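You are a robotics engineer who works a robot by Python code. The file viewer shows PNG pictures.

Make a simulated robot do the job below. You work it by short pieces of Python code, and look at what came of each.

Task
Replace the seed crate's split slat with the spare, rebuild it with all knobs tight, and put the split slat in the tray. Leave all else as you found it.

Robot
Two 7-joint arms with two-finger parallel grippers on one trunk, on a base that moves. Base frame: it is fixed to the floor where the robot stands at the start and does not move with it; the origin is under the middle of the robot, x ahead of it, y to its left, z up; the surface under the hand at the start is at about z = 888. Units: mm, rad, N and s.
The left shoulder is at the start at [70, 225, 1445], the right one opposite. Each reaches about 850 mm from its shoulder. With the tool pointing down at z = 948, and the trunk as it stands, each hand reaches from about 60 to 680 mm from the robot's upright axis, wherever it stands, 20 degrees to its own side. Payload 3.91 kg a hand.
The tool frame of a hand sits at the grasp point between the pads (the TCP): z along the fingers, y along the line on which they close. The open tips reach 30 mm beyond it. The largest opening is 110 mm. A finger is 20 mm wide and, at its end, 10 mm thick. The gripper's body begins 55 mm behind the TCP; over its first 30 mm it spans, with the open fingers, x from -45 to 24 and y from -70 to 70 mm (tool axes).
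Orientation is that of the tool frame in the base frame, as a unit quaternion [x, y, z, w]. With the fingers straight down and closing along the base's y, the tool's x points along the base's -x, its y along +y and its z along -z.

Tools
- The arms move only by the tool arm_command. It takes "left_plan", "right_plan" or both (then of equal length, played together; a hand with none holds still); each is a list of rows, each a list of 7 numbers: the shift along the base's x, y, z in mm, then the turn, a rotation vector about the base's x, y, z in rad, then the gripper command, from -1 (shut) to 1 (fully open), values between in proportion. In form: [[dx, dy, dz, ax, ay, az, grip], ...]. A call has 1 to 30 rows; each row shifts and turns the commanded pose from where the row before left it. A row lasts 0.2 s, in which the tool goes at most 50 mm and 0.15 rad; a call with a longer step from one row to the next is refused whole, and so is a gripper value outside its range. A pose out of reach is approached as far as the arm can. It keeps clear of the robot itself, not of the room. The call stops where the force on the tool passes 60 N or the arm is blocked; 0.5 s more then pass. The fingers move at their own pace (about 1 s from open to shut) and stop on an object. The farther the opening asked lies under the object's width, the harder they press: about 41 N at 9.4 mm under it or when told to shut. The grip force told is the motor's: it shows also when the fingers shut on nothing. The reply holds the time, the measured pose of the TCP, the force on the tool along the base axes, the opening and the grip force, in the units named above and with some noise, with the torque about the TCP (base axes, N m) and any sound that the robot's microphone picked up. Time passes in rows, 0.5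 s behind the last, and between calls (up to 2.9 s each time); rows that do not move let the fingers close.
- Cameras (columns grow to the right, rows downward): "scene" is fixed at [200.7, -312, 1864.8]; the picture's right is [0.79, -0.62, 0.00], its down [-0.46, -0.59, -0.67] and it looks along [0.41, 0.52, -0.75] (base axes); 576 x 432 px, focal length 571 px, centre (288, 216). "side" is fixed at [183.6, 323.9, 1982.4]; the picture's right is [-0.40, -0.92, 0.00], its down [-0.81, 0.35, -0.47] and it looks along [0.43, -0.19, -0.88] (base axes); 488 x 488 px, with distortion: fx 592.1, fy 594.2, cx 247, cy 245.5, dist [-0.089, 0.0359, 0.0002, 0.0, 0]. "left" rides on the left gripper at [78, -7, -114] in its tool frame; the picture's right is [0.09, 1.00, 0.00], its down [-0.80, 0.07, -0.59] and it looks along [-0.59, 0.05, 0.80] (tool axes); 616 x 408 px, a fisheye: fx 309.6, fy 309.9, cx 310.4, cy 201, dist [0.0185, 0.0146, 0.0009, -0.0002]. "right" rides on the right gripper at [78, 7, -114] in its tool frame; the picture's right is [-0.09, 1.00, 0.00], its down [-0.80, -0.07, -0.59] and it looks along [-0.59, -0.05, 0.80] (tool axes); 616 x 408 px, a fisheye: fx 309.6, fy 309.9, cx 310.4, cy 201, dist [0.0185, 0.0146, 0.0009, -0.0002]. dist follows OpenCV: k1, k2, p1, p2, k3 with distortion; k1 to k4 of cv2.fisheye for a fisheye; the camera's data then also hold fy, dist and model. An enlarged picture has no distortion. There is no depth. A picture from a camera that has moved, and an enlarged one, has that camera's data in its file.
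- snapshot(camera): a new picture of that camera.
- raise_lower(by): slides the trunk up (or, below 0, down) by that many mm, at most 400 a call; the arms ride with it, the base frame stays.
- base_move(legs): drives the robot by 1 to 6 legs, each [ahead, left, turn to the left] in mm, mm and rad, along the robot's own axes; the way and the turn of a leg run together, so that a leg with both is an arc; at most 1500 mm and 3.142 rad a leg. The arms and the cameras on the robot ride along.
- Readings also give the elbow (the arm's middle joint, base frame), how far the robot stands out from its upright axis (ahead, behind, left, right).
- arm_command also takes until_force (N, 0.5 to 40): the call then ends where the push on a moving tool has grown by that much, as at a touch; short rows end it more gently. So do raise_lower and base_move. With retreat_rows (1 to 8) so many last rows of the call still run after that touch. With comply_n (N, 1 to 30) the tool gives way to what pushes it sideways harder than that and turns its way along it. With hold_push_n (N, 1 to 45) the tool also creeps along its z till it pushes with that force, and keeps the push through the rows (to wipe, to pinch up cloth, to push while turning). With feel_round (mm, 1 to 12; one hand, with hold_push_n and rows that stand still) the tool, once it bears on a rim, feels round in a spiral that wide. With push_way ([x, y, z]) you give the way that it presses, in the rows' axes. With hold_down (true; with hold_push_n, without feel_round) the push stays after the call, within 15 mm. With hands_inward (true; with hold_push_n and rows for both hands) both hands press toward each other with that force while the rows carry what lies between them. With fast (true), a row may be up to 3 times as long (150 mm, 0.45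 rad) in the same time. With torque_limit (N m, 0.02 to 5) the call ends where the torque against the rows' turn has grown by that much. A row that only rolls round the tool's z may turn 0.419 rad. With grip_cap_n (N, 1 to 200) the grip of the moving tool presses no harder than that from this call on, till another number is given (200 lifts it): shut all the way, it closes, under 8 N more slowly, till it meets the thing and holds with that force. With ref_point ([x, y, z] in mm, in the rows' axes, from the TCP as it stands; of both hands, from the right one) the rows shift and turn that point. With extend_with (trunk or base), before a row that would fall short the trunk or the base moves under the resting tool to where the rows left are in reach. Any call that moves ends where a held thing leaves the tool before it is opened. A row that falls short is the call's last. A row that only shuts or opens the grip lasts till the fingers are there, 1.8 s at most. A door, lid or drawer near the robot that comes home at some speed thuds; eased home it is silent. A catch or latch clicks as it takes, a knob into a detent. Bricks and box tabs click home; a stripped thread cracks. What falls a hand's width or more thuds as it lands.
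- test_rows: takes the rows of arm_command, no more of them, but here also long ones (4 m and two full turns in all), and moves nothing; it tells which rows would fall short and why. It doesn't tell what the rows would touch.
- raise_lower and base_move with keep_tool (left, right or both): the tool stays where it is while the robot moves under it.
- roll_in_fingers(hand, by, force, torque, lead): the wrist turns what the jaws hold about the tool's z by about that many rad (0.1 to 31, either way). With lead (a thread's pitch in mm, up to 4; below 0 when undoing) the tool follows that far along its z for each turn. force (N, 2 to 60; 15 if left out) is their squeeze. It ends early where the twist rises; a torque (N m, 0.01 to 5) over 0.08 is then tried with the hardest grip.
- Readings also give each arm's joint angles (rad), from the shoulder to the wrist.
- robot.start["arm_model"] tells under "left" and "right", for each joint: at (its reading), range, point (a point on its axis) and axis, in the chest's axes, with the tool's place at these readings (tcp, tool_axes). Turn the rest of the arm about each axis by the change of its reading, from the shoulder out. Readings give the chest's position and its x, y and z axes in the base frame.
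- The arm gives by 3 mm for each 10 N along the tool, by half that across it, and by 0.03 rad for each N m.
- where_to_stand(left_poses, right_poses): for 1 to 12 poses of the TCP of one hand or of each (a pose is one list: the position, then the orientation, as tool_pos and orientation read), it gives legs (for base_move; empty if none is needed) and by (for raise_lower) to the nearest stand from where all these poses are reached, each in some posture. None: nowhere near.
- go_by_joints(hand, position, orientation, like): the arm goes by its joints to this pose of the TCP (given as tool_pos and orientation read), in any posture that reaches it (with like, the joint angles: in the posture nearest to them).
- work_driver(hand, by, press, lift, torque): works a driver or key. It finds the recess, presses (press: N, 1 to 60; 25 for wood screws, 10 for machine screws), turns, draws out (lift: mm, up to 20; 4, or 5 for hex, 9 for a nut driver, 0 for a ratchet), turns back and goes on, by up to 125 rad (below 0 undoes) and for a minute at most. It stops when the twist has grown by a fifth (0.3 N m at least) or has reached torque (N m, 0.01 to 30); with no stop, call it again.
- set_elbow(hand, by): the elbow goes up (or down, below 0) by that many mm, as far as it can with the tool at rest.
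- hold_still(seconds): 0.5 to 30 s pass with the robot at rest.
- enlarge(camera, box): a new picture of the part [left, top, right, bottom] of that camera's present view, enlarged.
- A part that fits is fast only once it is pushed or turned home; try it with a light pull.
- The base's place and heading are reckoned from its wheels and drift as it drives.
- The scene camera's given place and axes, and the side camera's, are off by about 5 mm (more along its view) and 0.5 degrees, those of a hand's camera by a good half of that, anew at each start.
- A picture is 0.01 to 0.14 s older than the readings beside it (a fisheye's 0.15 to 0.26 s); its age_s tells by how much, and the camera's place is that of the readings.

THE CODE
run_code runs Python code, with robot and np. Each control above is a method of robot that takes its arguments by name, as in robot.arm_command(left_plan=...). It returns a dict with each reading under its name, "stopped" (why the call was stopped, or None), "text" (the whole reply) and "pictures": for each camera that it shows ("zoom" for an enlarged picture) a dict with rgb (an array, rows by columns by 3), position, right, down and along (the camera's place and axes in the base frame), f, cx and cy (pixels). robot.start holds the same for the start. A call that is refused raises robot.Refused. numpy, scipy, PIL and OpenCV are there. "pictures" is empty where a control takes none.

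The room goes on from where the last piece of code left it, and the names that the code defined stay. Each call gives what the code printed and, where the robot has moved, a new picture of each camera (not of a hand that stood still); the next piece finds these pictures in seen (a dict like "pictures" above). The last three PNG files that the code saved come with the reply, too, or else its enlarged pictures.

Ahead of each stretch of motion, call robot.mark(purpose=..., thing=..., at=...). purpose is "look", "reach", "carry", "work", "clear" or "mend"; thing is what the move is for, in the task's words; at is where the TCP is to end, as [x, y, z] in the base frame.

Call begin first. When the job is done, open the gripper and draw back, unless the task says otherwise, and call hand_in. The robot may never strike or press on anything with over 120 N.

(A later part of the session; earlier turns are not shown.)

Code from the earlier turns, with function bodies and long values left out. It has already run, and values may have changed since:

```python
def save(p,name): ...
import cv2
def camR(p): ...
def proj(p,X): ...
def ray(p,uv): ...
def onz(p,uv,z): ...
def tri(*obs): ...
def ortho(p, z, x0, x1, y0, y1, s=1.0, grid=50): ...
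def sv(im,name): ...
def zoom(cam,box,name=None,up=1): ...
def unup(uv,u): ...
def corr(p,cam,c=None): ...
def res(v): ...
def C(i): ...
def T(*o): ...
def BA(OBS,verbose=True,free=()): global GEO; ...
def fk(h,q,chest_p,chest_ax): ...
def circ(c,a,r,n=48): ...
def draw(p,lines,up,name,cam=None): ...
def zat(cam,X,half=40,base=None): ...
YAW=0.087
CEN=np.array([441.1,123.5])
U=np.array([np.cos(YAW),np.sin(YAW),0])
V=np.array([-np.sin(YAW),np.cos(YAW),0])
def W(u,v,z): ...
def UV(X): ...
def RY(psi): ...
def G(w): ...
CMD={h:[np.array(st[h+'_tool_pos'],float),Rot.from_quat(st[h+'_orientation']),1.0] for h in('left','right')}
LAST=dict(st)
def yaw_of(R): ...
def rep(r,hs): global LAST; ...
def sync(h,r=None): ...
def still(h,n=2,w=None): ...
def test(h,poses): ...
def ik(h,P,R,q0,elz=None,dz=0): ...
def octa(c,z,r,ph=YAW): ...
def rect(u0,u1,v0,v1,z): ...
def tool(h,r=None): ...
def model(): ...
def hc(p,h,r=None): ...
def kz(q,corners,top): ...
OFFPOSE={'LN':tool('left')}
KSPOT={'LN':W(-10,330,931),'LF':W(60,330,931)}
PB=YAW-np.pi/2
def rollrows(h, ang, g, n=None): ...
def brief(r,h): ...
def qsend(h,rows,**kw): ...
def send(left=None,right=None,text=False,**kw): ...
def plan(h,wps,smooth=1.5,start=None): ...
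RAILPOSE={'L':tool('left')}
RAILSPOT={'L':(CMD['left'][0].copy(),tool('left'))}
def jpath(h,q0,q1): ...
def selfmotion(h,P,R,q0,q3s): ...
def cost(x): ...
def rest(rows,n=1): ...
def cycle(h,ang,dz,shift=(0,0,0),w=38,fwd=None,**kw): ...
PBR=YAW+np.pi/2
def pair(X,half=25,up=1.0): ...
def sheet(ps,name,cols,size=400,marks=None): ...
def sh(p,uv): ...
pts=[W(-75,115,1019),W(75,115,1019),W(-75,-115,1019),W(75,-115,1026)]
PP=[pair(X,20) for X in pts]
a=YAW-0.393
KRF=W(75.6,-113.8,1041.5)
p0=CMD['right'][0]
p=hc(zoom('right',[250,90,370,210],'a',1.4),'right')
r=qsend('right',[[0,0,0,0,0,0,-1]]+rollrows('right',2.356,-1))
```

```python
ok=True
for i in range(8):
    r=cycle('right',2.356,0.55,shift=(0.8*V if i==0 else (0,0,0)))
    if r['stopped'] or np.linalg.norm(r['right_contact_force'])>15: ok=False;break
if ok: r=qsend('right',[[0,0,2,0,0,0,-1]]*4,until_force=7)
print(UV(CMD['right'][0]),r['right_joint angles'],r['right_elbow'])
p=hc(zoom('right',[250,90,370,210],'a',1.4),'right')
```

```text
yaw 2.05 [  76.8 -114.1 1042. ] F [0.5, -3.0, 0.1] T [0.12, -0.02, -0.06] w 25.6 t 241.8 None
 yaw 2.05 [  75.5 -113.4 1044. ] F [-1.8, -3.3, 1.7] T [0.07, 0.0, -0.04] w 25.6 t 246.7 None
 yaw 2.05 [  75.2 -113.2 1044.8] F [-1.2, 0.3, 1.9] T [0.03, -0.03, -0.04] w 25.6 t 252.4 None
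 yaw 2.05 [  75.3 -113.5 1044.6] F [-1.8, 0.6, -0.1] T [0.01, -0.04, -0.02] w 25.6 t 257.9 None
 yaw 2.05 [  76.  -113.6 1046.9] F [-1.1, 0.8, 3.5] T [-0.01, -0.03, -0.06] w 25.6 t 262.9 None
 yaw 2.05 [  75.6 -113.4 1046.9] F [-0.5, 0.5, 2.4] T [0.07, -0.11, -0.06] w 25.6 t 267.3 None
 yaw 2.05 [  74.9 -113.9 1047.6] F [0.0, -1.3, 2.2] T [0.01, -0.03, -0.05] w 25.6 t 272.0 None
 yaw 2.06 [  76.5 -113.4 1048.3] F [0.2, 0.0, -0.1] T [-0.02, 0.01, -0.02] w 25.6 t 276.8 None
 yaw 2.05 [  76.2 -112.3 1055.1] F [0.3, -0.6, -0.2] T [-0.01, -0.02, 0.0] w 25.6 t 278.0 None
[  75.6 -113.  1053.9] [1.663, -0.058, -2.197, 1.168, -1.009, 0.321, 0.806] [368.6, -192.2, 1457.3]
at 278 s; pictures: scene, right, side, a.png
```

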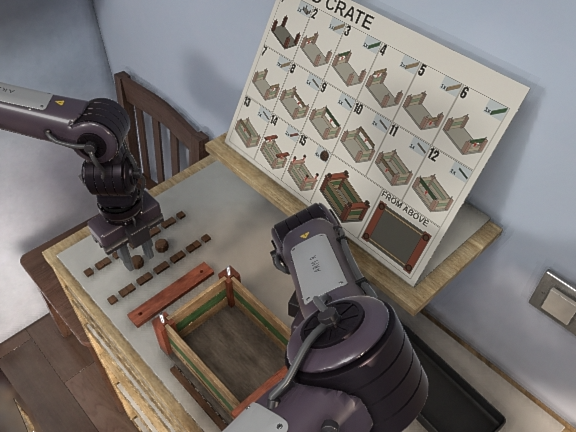

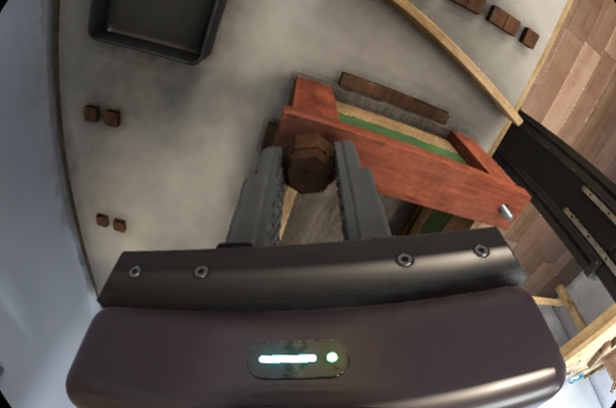

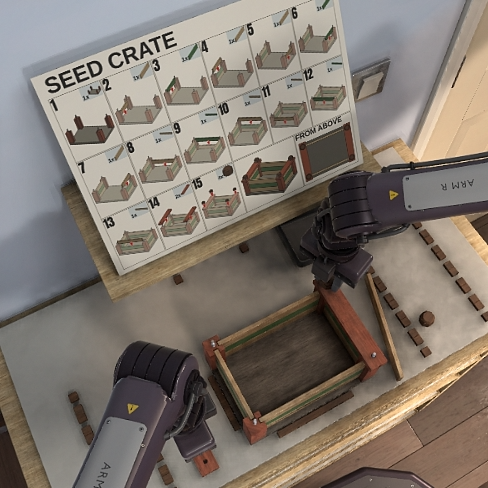

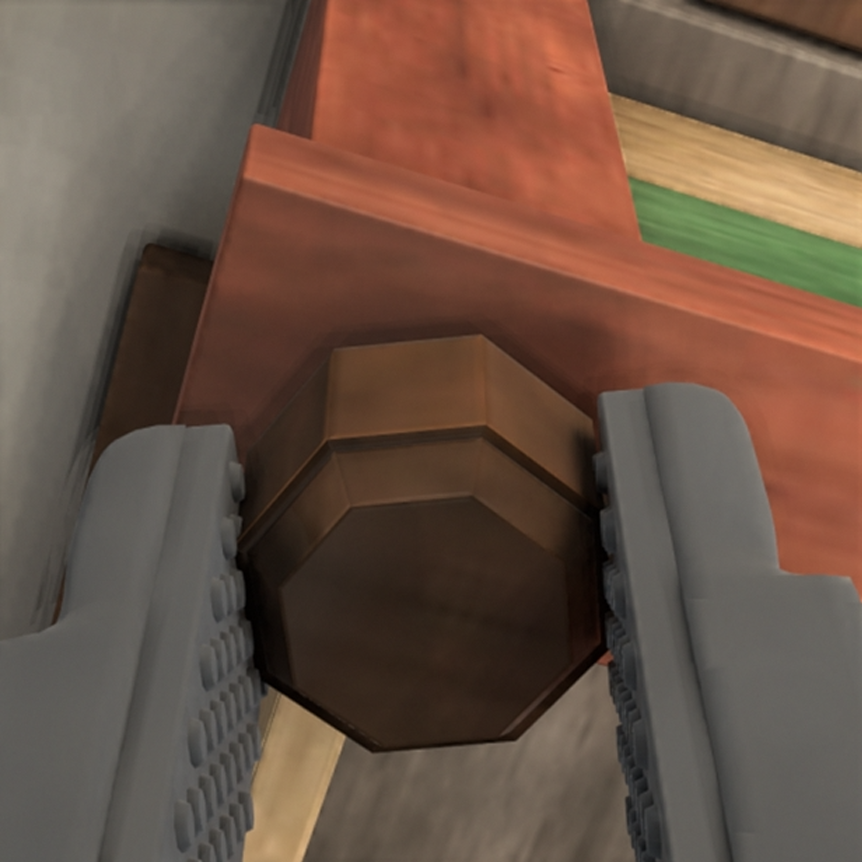

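```python
OFFPOSE['RF']=tool('right')
KSPOT['RF']=W(42,-283,933)
robot.mark(purpose='carry',thing='far right knob',at=KSPOT['RF'].tolist())
p0=CMD['right'][0]
r=send(right=plan('right',[(p0+[0,0,15],None,0,14),(W(55,-195,1062),1.8,0,40),(W(42,-283,995),PBR,0,40),(W(42,-283,941),PBR,0,25)]))
r=send(right=[[0,0,-2,0,0,0,-1]]*9,until_force=3)
```

```text
right pos [ 507.5 -154.1  942.5] uv [  42.  -282.3  942.5] err [-0.   0.7  1.5] yaw 1.660 rerr [-0.     0.006  0.002] F [0.7, 0.8, -0.6] T [0.0, 0.04, -0.01] w 25.6 41.2 q [1.463, 0.36, -2.241, 1.3, -0.86, 0.075, 0.915] elb [351.3, -311.7, 1394.1]
clock 281.0 stopped None
right pos [ 508.4 -154.2  933.9] uv [  42.9 -282.5  933.9] err [0.9 0.6 0. ] yaw 1.660 rerr [-0.005  0.007  0.002] F [-0.7, 0.2, -0.4] T [0.02, -0.02, -0.02] w 25.6 41.8 q [1.442, 0.349, -2.243, 1.271, -0.852, 0.079, 0.904] elb [350.9, -311.3, 1384.6]
clock 282.7 stopped stopped in row 6 (right hand): the force on the tool changed by as much as was asked; the commanded pose now lies on the row's line, as far along as the tool got
at 283 s; pictures: scene, right, side
```

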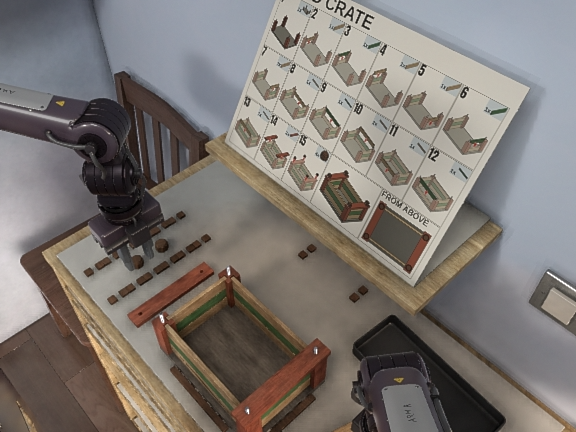

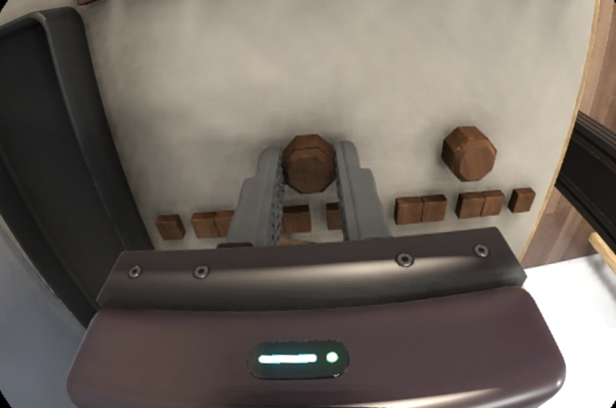

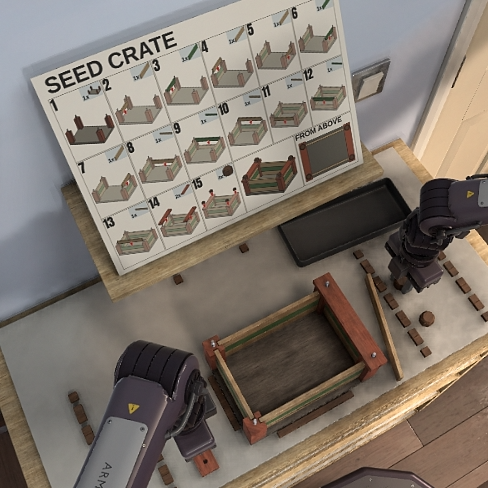

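```python
KSPOT['RF']=np.array(LAST['right_tool_pos'])
robot.mark(purpose='clear',thing='far right knob',at=(KSPOT['RF']+[0,0,30]).tolist())
r=qsend('right',still('right',1,50))
RG=W(0.7,-113.7,1029.5)
robot.mark(purpose='reach',thing='right rail',at=RG.tolist())
p0=CMD['right'][0]
r=send(right=rest(plan('right',[(p0+[0,0,45],None,50,25),(W(15,-205,1058),0.6,50,42),(RG+[0,0,27],YAW,50,35),(RG,YAW,50,11)]),2))
p=hc(zoom('right',[200,0,420,220]),'right');draw(p,model(),1.4,'a.png');
```

```text
yaw 1.66 [  42.9 -282.3  933.5] F [0.3, 0.6, -0.1] T [0.01, 0.03, -0.02] w 50.0 t 283.7 None
right pos [ 452.1   11.  1029.4] uv [   1.2 -113.  1029.4] err [ 0.4  0.7 -0.1] yaw 0.086 rerr [-0.004 -0.    -0.001] F [-0.1, 0.4, 0.5] T [0.02, -0.01, -0.01] w 50.0 0.1 q [1.361, 0.148, -1.796, 1.384, -1.281, -0.161, 2.719] elb [360.1, -249.1, 1379.2]
clock 287.8 stopped None
at 288 s; pictures: scene, right, side, a.png
```

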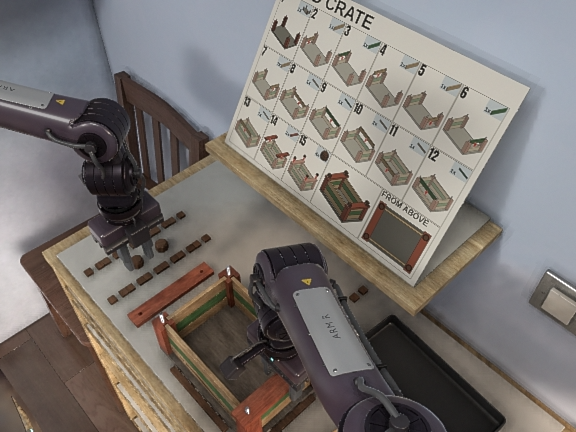

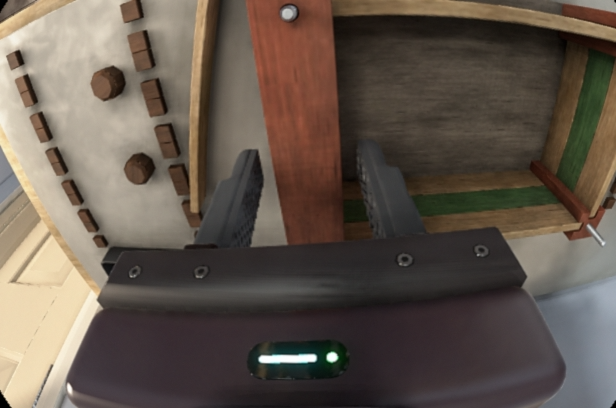

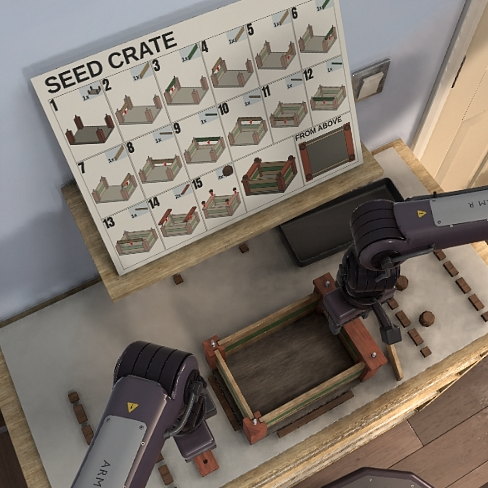

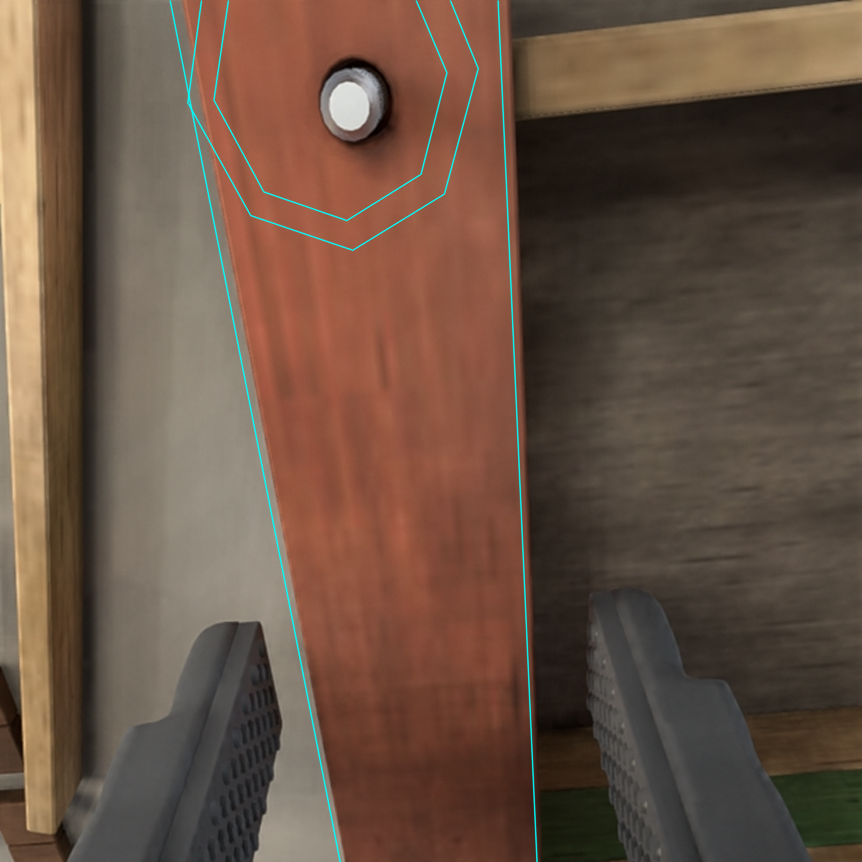

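```python
d=-0.4*V
r=send(right=[[d[0],d[1],0,0,0,0,G(50)],[0,0,0,0,0,0,-1]]+still('right',1,0))
RAILPOSE['R']=tool('right')
RP_R0=hc(zoom('right',[200,0,420,220],'a',1.4),'right')
robot.mark(purpose='carry',thing='right rail',at=W(0,-340,930).tolist())
r=send(right=[[0,0,4,0,0,0,-1]]*7,until_force=8)
RP_R1=hc(zoom('right',[200,0,420,220],'b',1.4),'right')
if not r['stopped']:
    r=send(right=plan('right',[(W(0,-160,1063),None,0,30),(W(0,-340,1000),None,0,42),(W(0,-340,938),None,0,28)]))
    r=send(right=[[0,0,-2,0,0,0,-1]]*9,until_force=3)
```

```text
right pos [ 451.8   10.7 1029.7] uv [   0.9 -113.3 1029.7] err [0.1 0.8 0.2] yaw 0.088 rerr [-0.004  0.002  0.001] F [-0.2, -0.2, -0.1] T [-0.04, 0.03, -0.01] w 32.7 40.7 q [1.36, 0.148, -1.794, 1.382, -1.283, -0.159, 2.717] elb [360.1, -249.1, 1379.2]
clock 289.0 stopped None
right pos [ 452.6   10.  1058.5] uv [   1.6 -114.1 1058.5] err [0.9 0.1 1. ] yaw 0.088 rerr [-0.002 -0.     0.001] F [-0.2, -0.7, 0.2] T [0.01, -0.01, 0.01] w 32.7 41.0 q [1.4, 0.169, -1.754, 1.435, -1.337, -0.141, 2.749] elb [364.4, -255.2, 1392.3]
clock 290.8 stopped None
right pos [ 471.4 -215.   937.9] uv [   0.8 -339.9  937.9] err [ 0.8  0.2 -0.1] yaw 0.086 rerr [-0.002 -0.    -0.001] F [-0.1, 0.7, -0.2] T [0.01, -0.01, 0.02] w 32.7 41.3 q [1.264, 0.656, -1.923, 1.417, -0.998, -0.164, 2.243] elb [303.9, -392.9, 1358.4]
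clock 293.2 stopped None
right pos [ 471.6 -215.4  931. ] uv [   0.9 -340.3  931. ] err [ 1.  -0.2  0. ] yaw 0.088 rerr [-0.002 -0.     0.001] F [-0.4, 0.6, 0.1] T [-0.03, -0.02, 0.05] w 32.7 41.0 q [1.246, 0.646, -1.925, 1.398, -0.986, -0.166, 2.234] elb [305.9, -391.5, 1355.8]
clock 294.9 stopped stopped in row 6 (right hand): the force on the tool changed by as much as was asked; the commanded pose now lies on the row's line, as far along as the tool got
at 295 s; pictures: scene, right, side, a.png, b.png
```

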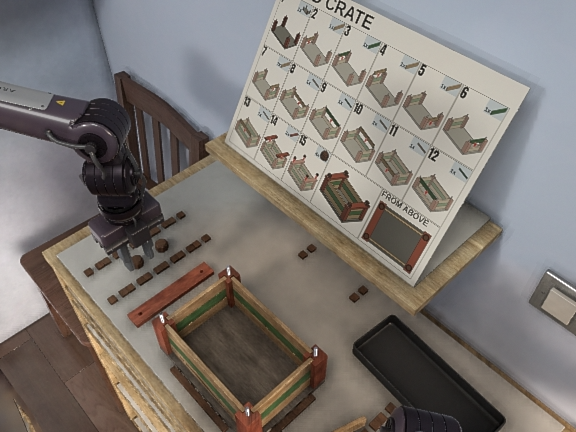

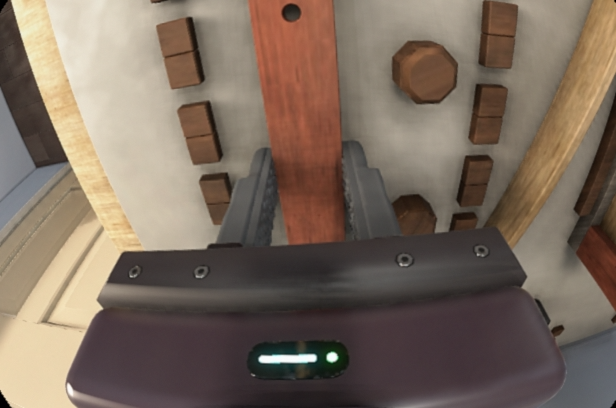

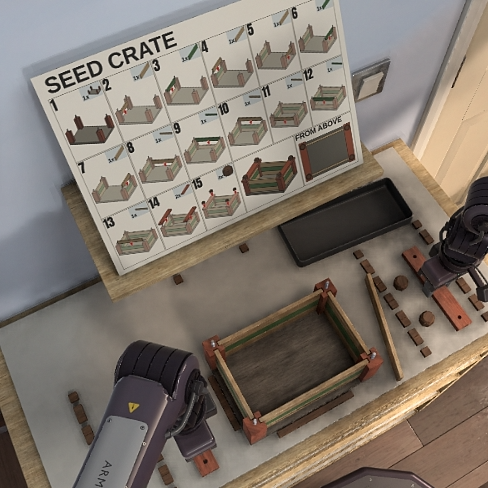

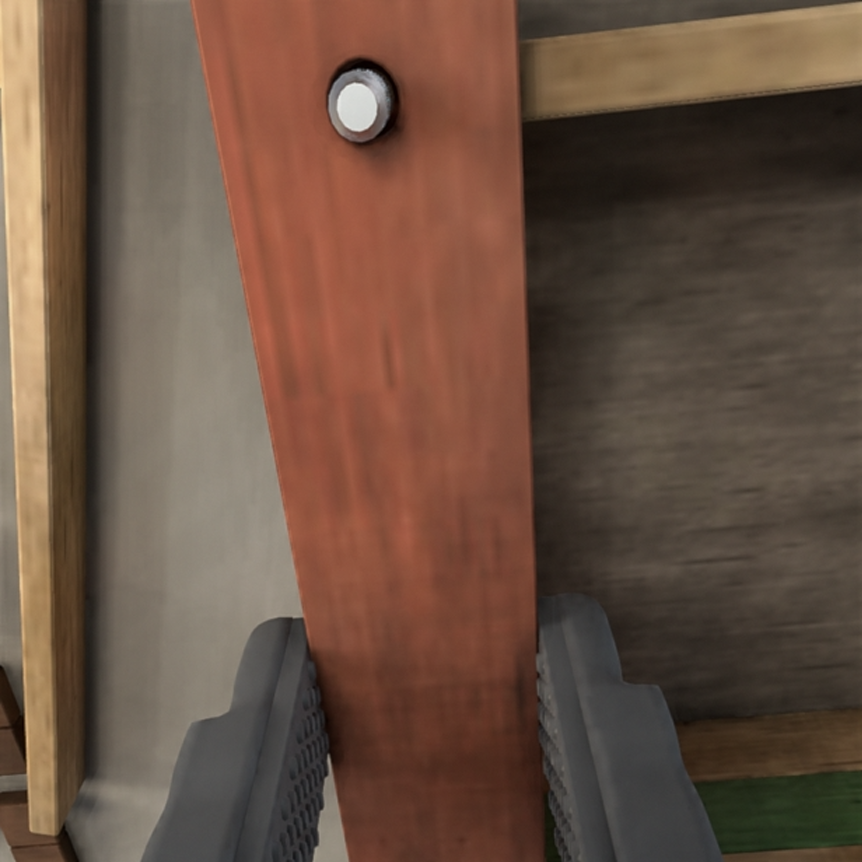

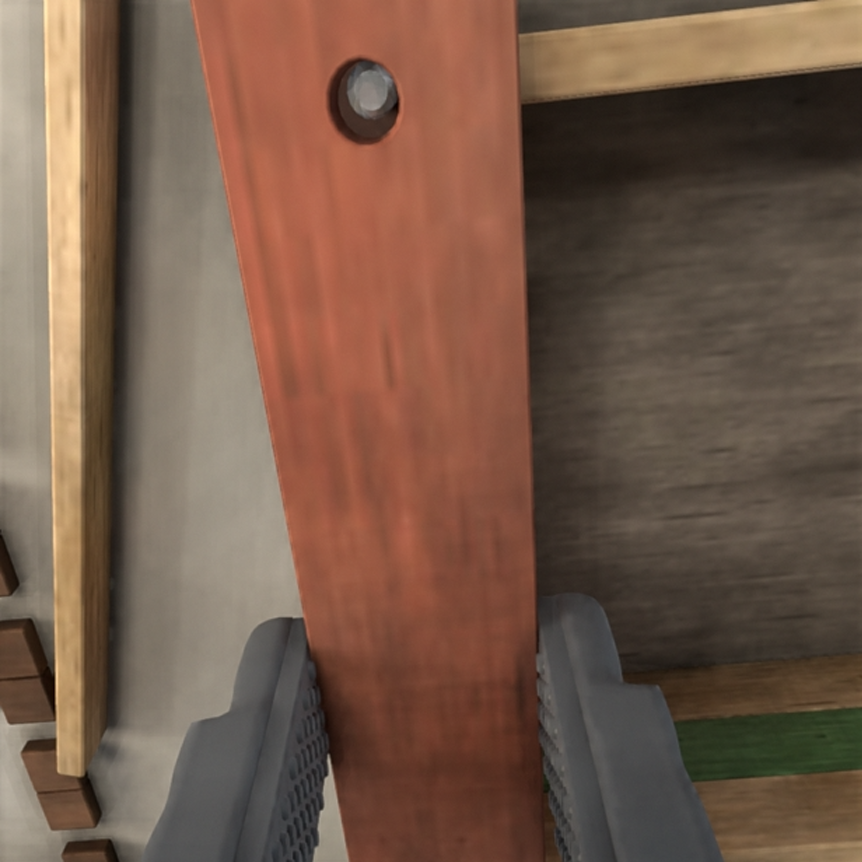

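```python
RAILSPOT['R']=(CMD['right'][0].copy(),tool('right'))
def orthoUV(p,z,u0,u1,v0,v1,s=10,grid=5,gamma=0.7):
    us=np.arange(u1,u0,-1/s);vs=np.arange(v1,v0,-1/s);UU,VV=np.meshgrid(us,vs,indexing='ij')
    X=np.r_[CEN,z]+UU.reshape(-1,1)*U+VV.reshape(-1,1)*V
    uv=proj(p,X).astype(np.float32)
    im=cv2.remap(p['rgb'],uv[:,0].reshape(UU.shape),uv[:,1].reshape(UU.shape),cv2.INTER_CUBIC)
    im=np.ascontiguousarray((255*(im/255.)**gamma).astype(np.uint8));ov=im.copy()
    gu=np.arange(np.ceil(u0/grid)*grid,u1,grid);gv=np.arange(np.ceil(v0/grid)*grid,v1,grid)
    for x in gu: r_=int(round((u1-x)*s));cv2.line(ov,(0,r_),(im.shape[1],r_),(0,255,255),1)
    for y in gv: c=int(round((v1-y)*s));cv2.line(ov,(c,0),(c,im.shape[0]),(0,255,255),1)
    im=cv2.addWeighted(im,0.78,ov,0.22,0)
    for x in gu: cv2.putText(im,str(int(x)),(2,int(round((u1-x)*s))-2),0,0.38,(255,255,0),1)
    for y in gv: cv2.putText(im,str(int(y)),(int(round((v1-y)*s))+2,10),0,0.38,(255,255,0),1)
    return im
rowsI=[]
for cam in('side','scene'):
    rowsI.append(np.hstack([orthoUV(zat(cam,W(-75,v,997),25),997,-95,-55,v-25,v+25,11)[:440,:550] for v in(110,-110)]))
sv(np.vstack(rowsI),'a.png')
pt=zat('side',np.array([680,-110,910]),85);pt2=zat('scene',np.array([680,-110,910]),95)
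sv(np.hstack([orthoUV(pt,920,150,330,-420,-100,1.8,20),orthoUV(pt2,920,150,330,-420,-100,1.8,20)]),'b.png')
```

```text
at 295 s; pictures: a.png, b.png
```

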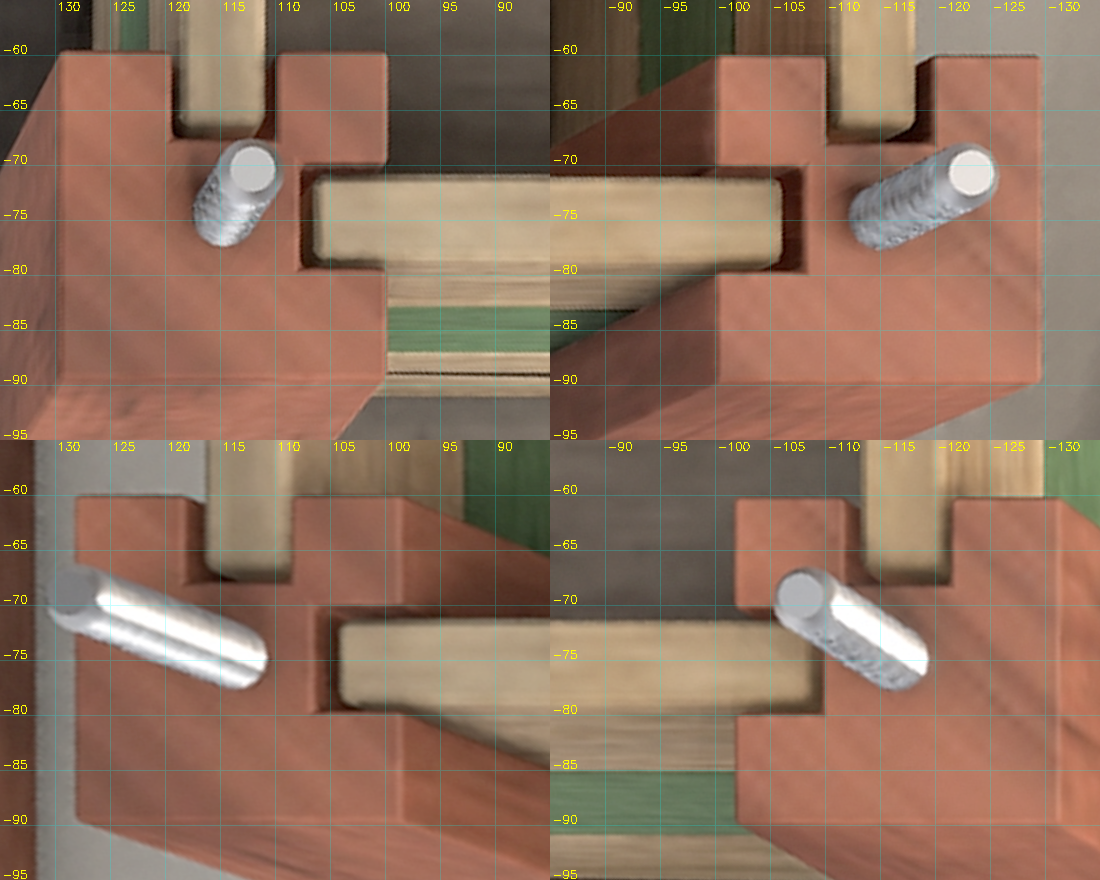

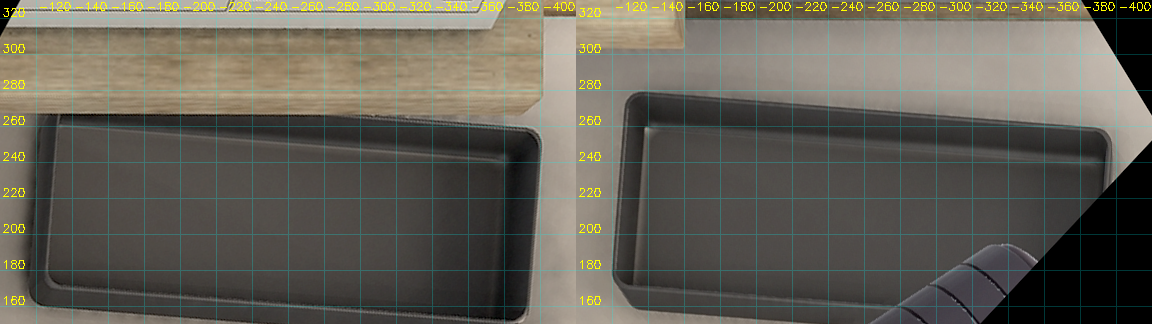

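```python
RWAIT=W(-50,-240,1060)
robot.mark(purpose='clear',thing='right rail',at=RWAIT.tolist())
r=qsend('right',still('right',1,48))
p0=CMD['right'][0]
r=send(right=plan('right',[(p0+[0,0,45],None,48,28),(RWAIT,PBR,26,35)]))
TS=W(-75.3,0,1007)
robot.mark(purpose='reach',thing='top slat',at=TS.tolist())
r=send(left=rest(plan('left',[(W(-72,60,1062),PB,26,42),(TS+[0,0,38],PB,26,30),(TS,PB,26,13)]),2))
p=hc(zoom('left',[190,0,430,240]),'left')
SL=lambda z:rect(-79,-71,-106.5,106.5,z)
draw(p,[SL(994.5),rect(-90,-60,100,130,997),rect(-79.8,-70.2,100,108,997)],1.5,'a.png');
```

```text
yaw 0.09 [   0.6 -340.6  930.7] F [-0.2, 0.8, -0.1] T [0.01, -0.01, -0.01] w 47.6 t 295.6 None
right pos [ 411.1 -119.5 1061.4] uv [ -51.  -239.5 1061.4] err [-1.   0.4  1.4] yaw 1.660 rerr [ 0.    -0.003  0.002] F [0.5, 0.5, 0.0] T [0.05, 0.02, -0.03] w 25.7 0.0 q [1.587, 0.574, -1.993, 1.88, -1.168, -0.113, 1.192] elb [331.3, -372.2, 1441.9]
clock 299.1 stopped None
left pos [ 363.9  117.7 1014.1] uv [ -77.4    0.9 1014.1] err [-2.2  0.7  7.1] yaw -1.490 rerr [-0.003 -0.003 -0.006] F [0.6, 0.7, 0.1] T [-0.03, -0.01, 0.01] w 25.6 0.0 q [1.398, 0.607, -1.946, 1.937, -1.164, -0.304, 1.375] elb [323.5, 383.8, 1388.3]
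clock 302.3 stopped None
at 302 s; pictures: scene, right, left, side, a.png
```

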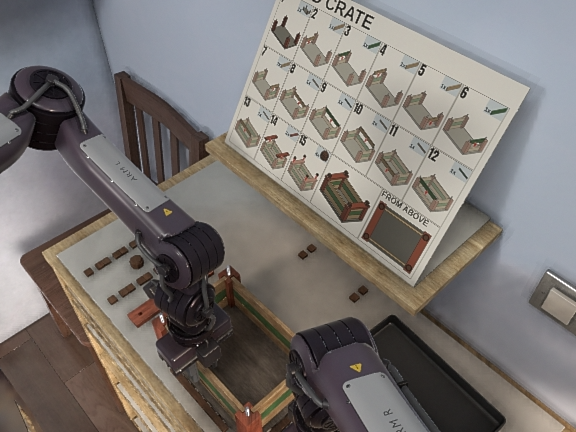

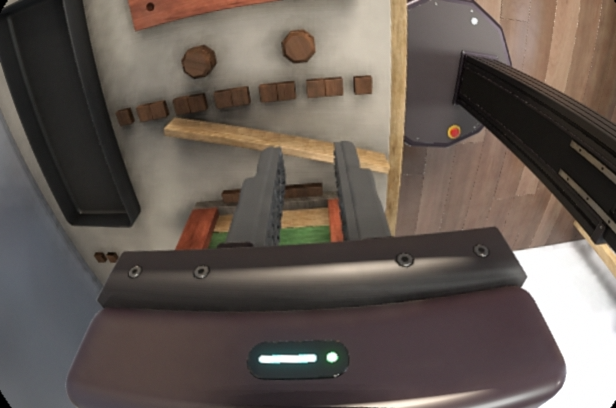

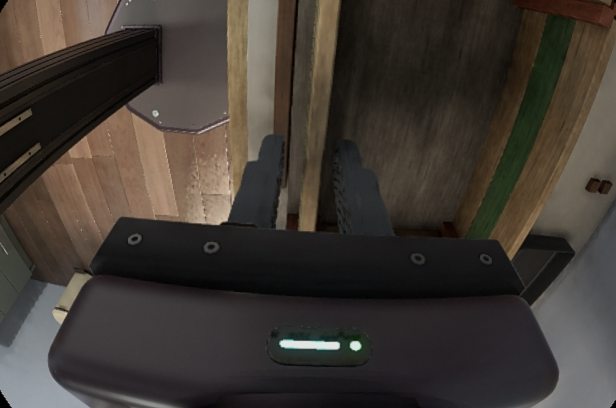

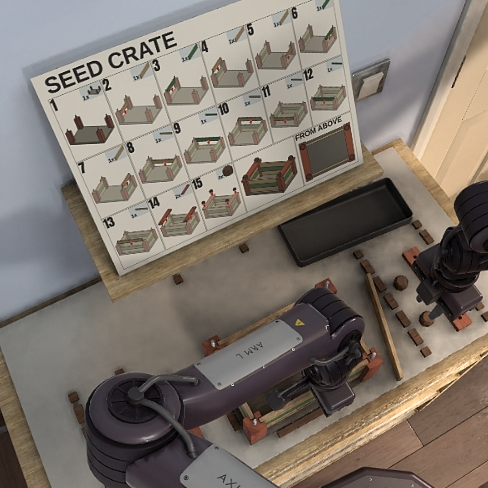

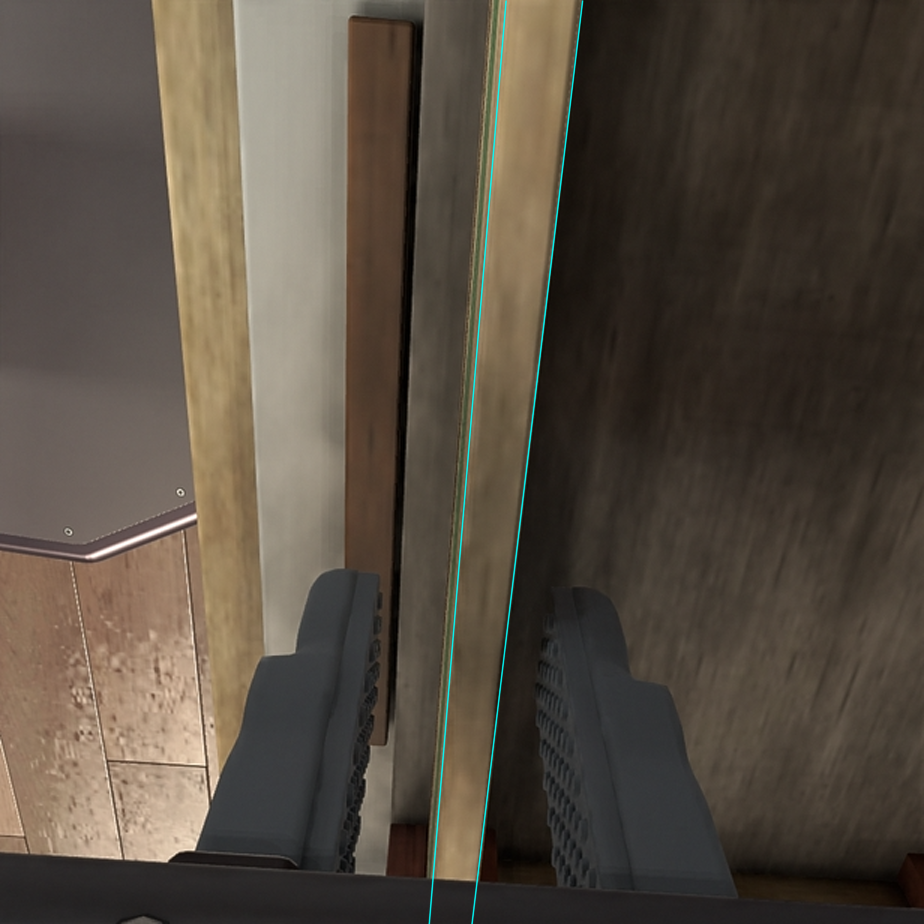

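```python
print(LAST['chest position'],LAST['trunk travel left (down, up)'])
CMD['left'][0]=np.array(LAST['left_tool_pos'])
d=TS-CMD['left'][0]
r=send(left=[[*(d*0.6).tolist(),0,0,0,G(26)],[*(d*0.4).tolist(),0,0,0,G(26)],[0,0,0,0,0,0,-1],[0,0,0,0,0,0,-1]])
TSP=tool('left')
TS0=hc(zoom('left',[190,0,430,240],'a',1.5),'left')
```

```text
[6.7, -0.6, 1442.7] [-937.0, 3.0]
left pos [ 365.8  116.9 1007.4] uv [ -75.6   -0.  1007.4] err [-0.3 -0.1  0.4] yaw -1.487 rerr [-0.001 -0.001 -0.004] F [-0.2, 0.3, -0.2] T [0.01, 0.0, 0.03] w 6.7 41.6 q [1.384, 0.599, -1.953, 1.913, -1.15, -0.309, 1.361] elb [319.2, 380.9, 1385.3]
clock 303.9 stopped None
at 304 s; pictures: scene, left, side, a.png
```

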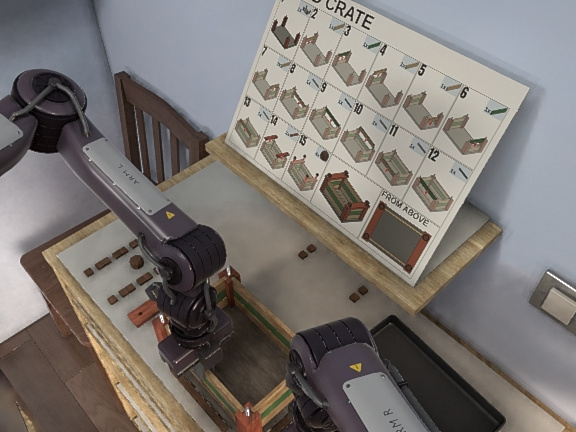

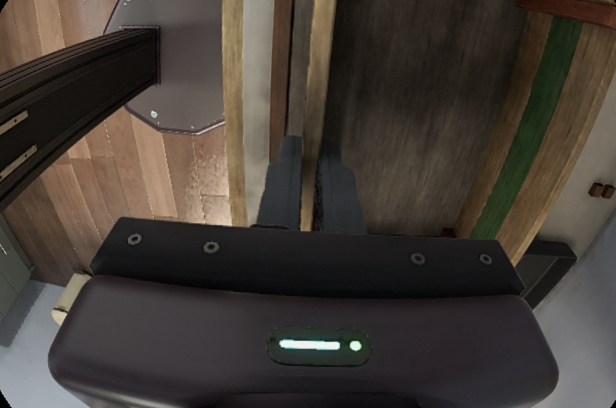

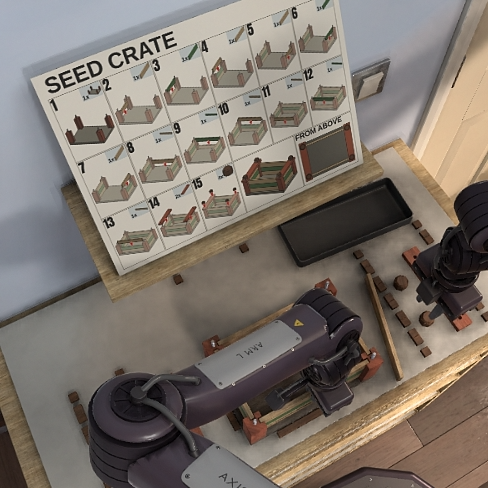

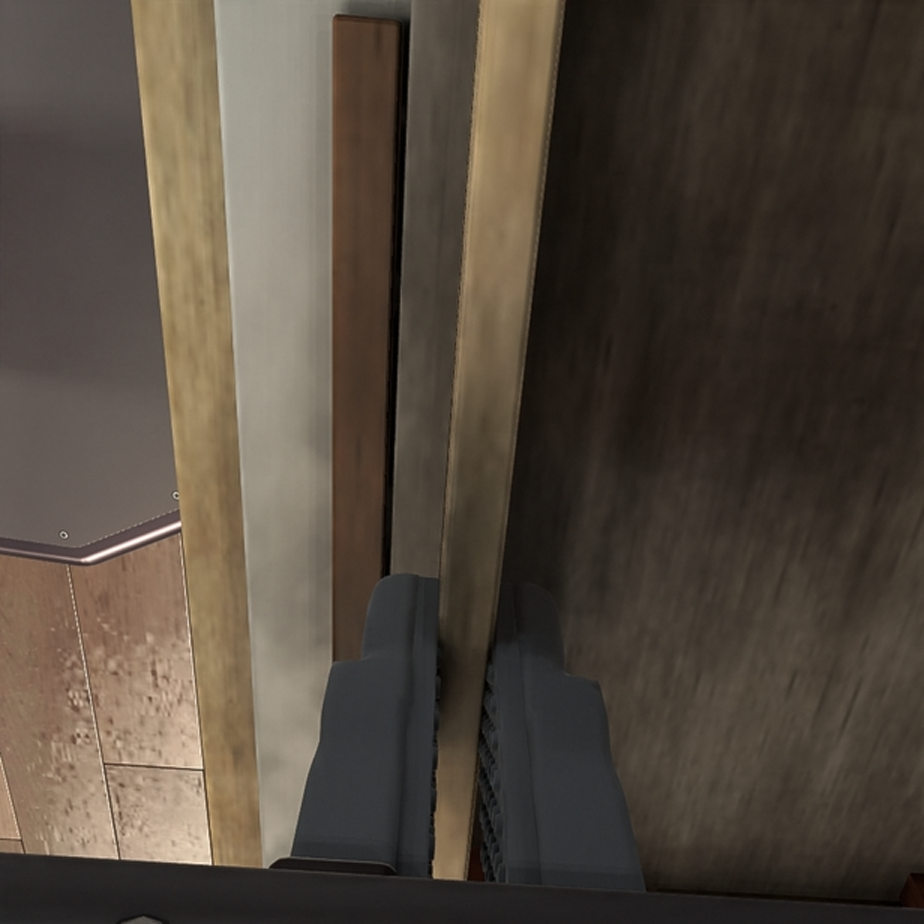

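```python
robot.mark(purpose='carry',thing='top slat',at=W(-84,355,940).tolist())
r=send(left=[[0,0,5,0,0,0,-1]]*8,until_force=8)
if not r['stopped']:
    r=send(left=rest(plan('left',[(W(-75.3,0,1076),None,0,20),(W(-80,250,1076),None,0,45),(W(-84.3,355,1010),None,0,40),(W(-84.3,355,956),None,0,25)]),2))
    p=hc(zoom('left',[190,0,430,240],'a',1.5),'left')
```

```text
left pos [ 367.2  115.9 1047.6] uv [ -74.3   -1.2 1047.6] err [ 1.1 -1.1  0.6] yaw -1.490 rerr [-0.001 -0.001 -0.006] F [0.5, -0.6, 0.2] T [0.05, 0.0, 0.0] w 6.7 40.8 q [1.461, 0.623, -1.911, 1.997, -1.229, -0.25, 1.428] elb [322.6, 383.0, 1406.9]
clock 306.0 stopped None
left pos [326.6 469.8 957.6] uv [-84.  354.9 957.6] err [ 0.3 -0.   1.6] yaw -1.490 rerr [ 0.    -0.003 -0.006] F [0.7, 0.4, -0.2] T [0.02, -0.03, 0.0] w 6.7 41.5 q [1.309, 1.447, -2.073, 1.686, -0.806, -0.112, 0.284] elb [119.3, 518.3, 1420.0]
clock 310.1 stopped None
at 310 s; pictures: scene, left, side, a.png
```

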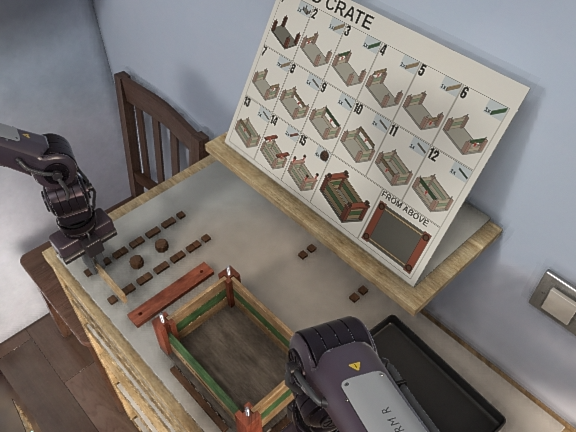

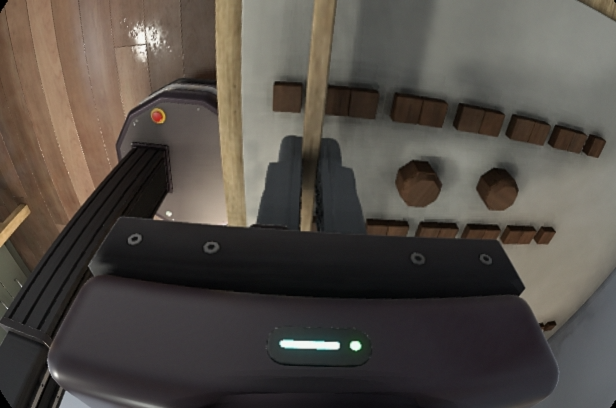

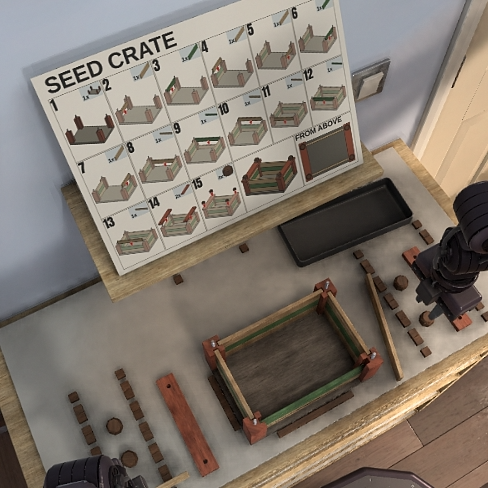

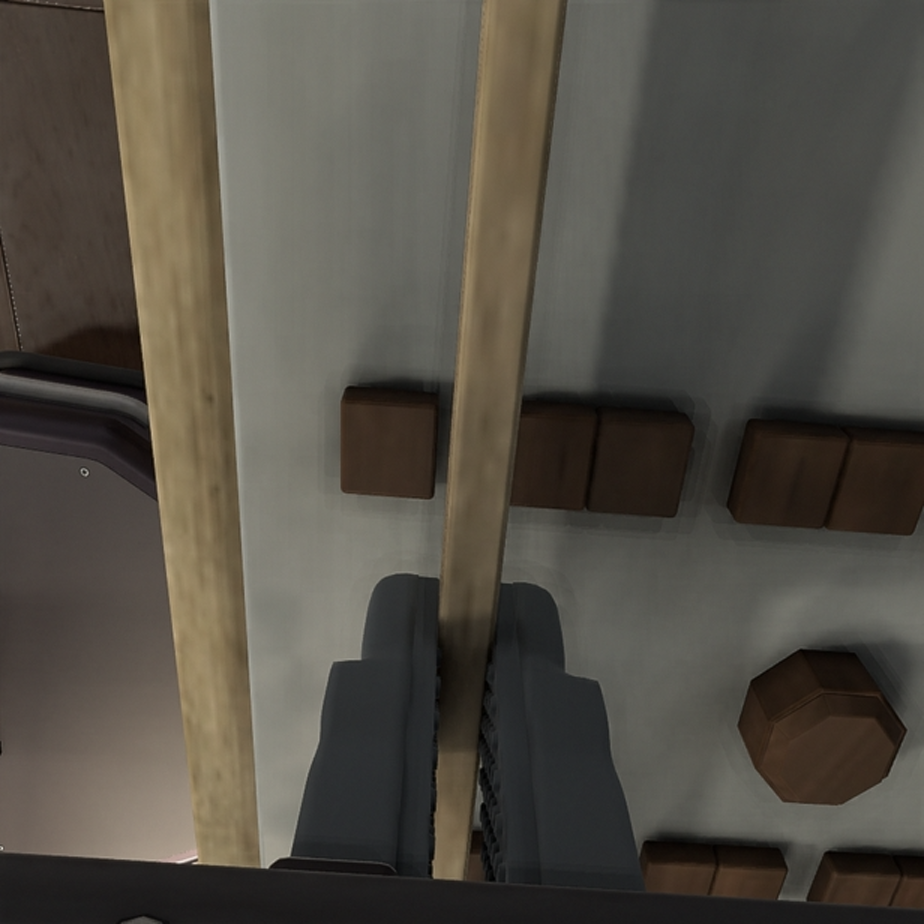

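```python
def uvz(p,pts,z,up=1.5): return [UV(onz(p,unup(t,up),z))[:2].tolist() for t in pts]
print('outer row: single edge, seam1, end1, seam2',uvz(p,[(436,450),(592,465),(687,470),(838,480)],904.7))
print('inner row: seam2, end2',uvz(p,[(713,872),(785,875)],904.7))
zt=LAST['left_tool_pos'][2]-(1007.4-994.5)
print('slat top edges',uvz(p,[(483,10),(565,10),(446,500),(510,500),(435,870),(472,870)],zt))
```

```text
outer row: single edge, seam1, end1, seam2 [[-89.8, 377.2], [-63.4, 376.8], [-47.2, 377.2], [-21.0, 377.6]]
inner row: seam2, end2 [[-21.5, 287.7], [-5.1, 288.1]]
slat top edges [[-88.0, 434.2], [-79.8, 434.9], [-88.1, 383.7], [-79.8, 384.4], [-85.5, 319.1], [-79.2, 319.6]]
at 310 s; pictures: none, as the robot has not moved
```

```python
d=-0.9*U
r=send(left=[[d[0],d[1],-3,0,0,0,-1]]+[[0,0,-3,0,0,0,-1]]*3+[[0,0,-2,0,0,0,-1]]*6,until_force=4)
p=hc(zoom('left',[190,0,430,240],'a',1.5),'left')
```

```text
left pos [327.1 468.4 936.5] uv [-83.6 353.5 936.5] err [ 1.7 -1.4  0. ] yaw -1.490 rerr [-0.001 -0.001 -0.006] F [-1.5, -0.8, 0.6] T [0.0, 0.04, 0.04] w 6.7 41.1 q [1.26, 1.395, -2.087, 1.635, -0.745, -0.101, 0.293] elb [133.8, 517.5, 1413.7]
clock 312.5 stopped stopped in row 10 (left hand): the force on the tool changed by as much as was asked; the commanded pose now lies on the row's line, as far along as the tool got
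at 312 s; pictures: scene, left, side, a.png
```

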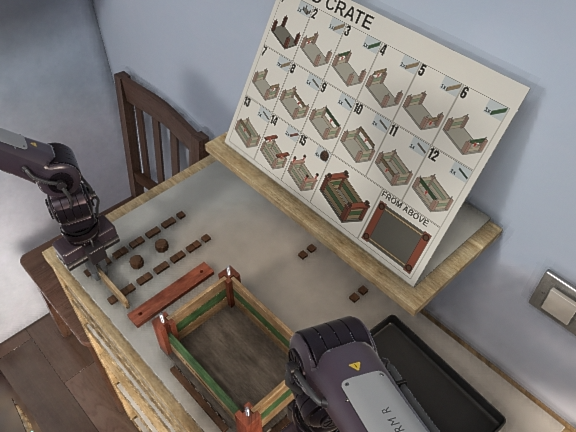

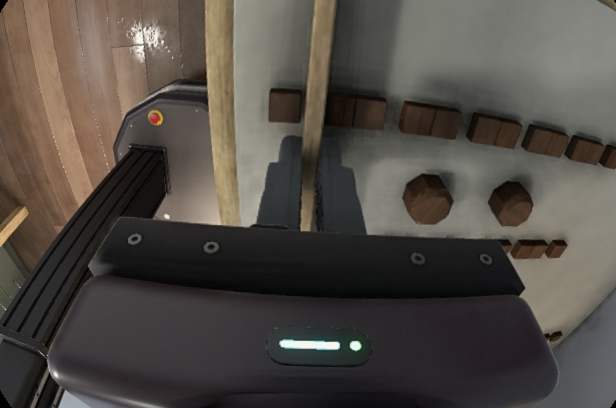

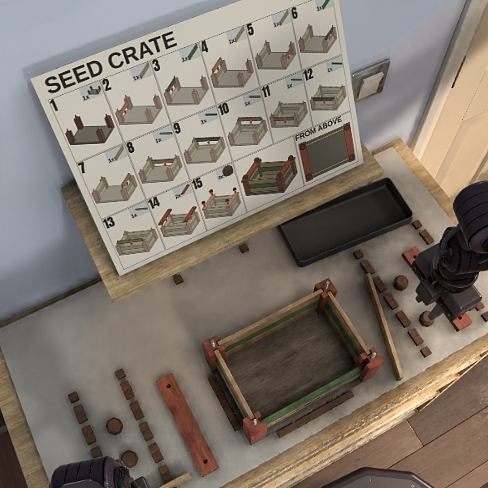

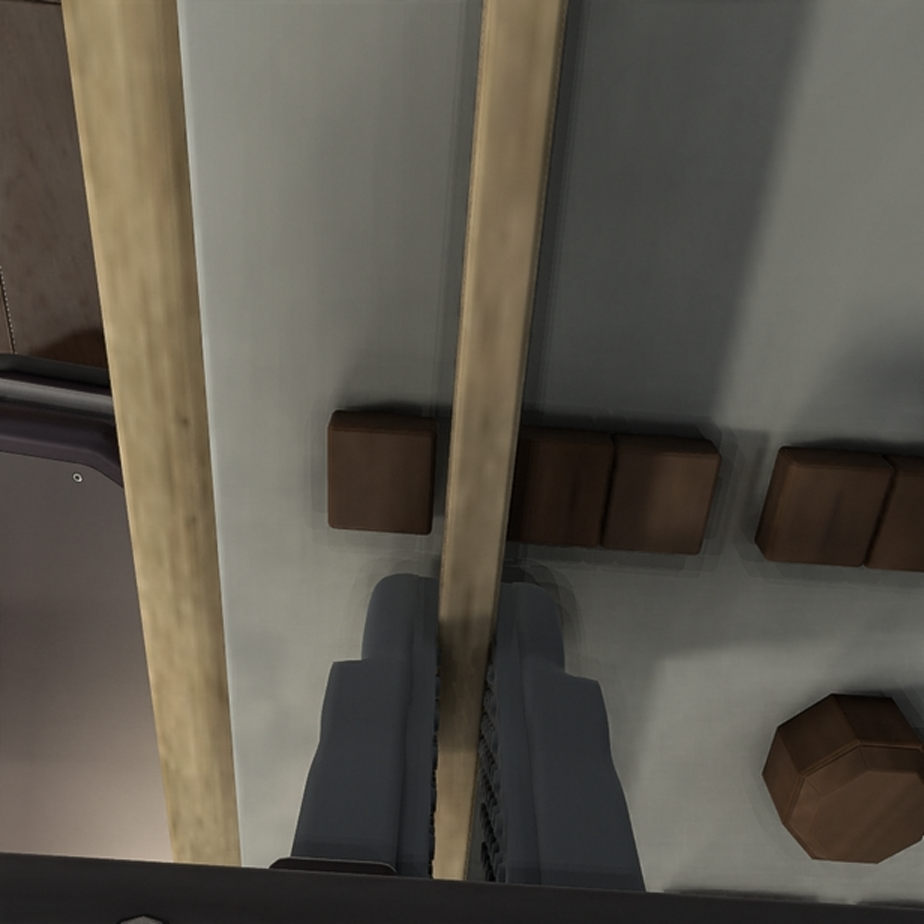

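```python
TOPSPOT=(CMD['left'][0].copy(),tool('left'))
robot.mark(purpose='clear',thing='top slat',at=(CMD['left'][0]+[0,0,40]).tolist())
r=qsend('left',still('left',1,26))
GS=W(-75.3,0,978)
robot.mark(purpose='reach',thing='green slat',at=GS.tolist())
p0=CMD['left'][0]
r=send(left=rest(plan('left',[(p0+[0,0,45],None,26,28),(W(-80,215,1066),None,26,45),(W(-75.3,50,1066),None,26,45),(GS+[0,0,50],None,26,35),(GS,None,26,18)]),2))
p=hc(zoom('left',[190,0,430,240]),'left')
draw(p,[SL(965.5)],1.5,'a.png');
```

```text
yaw -1.49 [-85.3 354.9 936.4] F [0.1, -0.5, -0.6] T [0.02, 0.01, -0.02] w 25.6 t 314.0 None
left pos [367.2 116.4 977.7] uv [-74.2  -0.7 977.7] err [ 1.1 -0.6 -0.3] yaw -1.490 rerr [-0.001 -0.001 -0.006] F [0.6, 0.6, 0.1] T [-0.03, 0.02, -0.04] w 25.6 0.1 q [1.265, 0.59, -1.909, 1.826, -1.126, -0.374, 1.276] elb [318.1, 375.3, 1361.3]
clock 318.1 stopped None
at 318 s; pictures: scene, left, side, a.png
```

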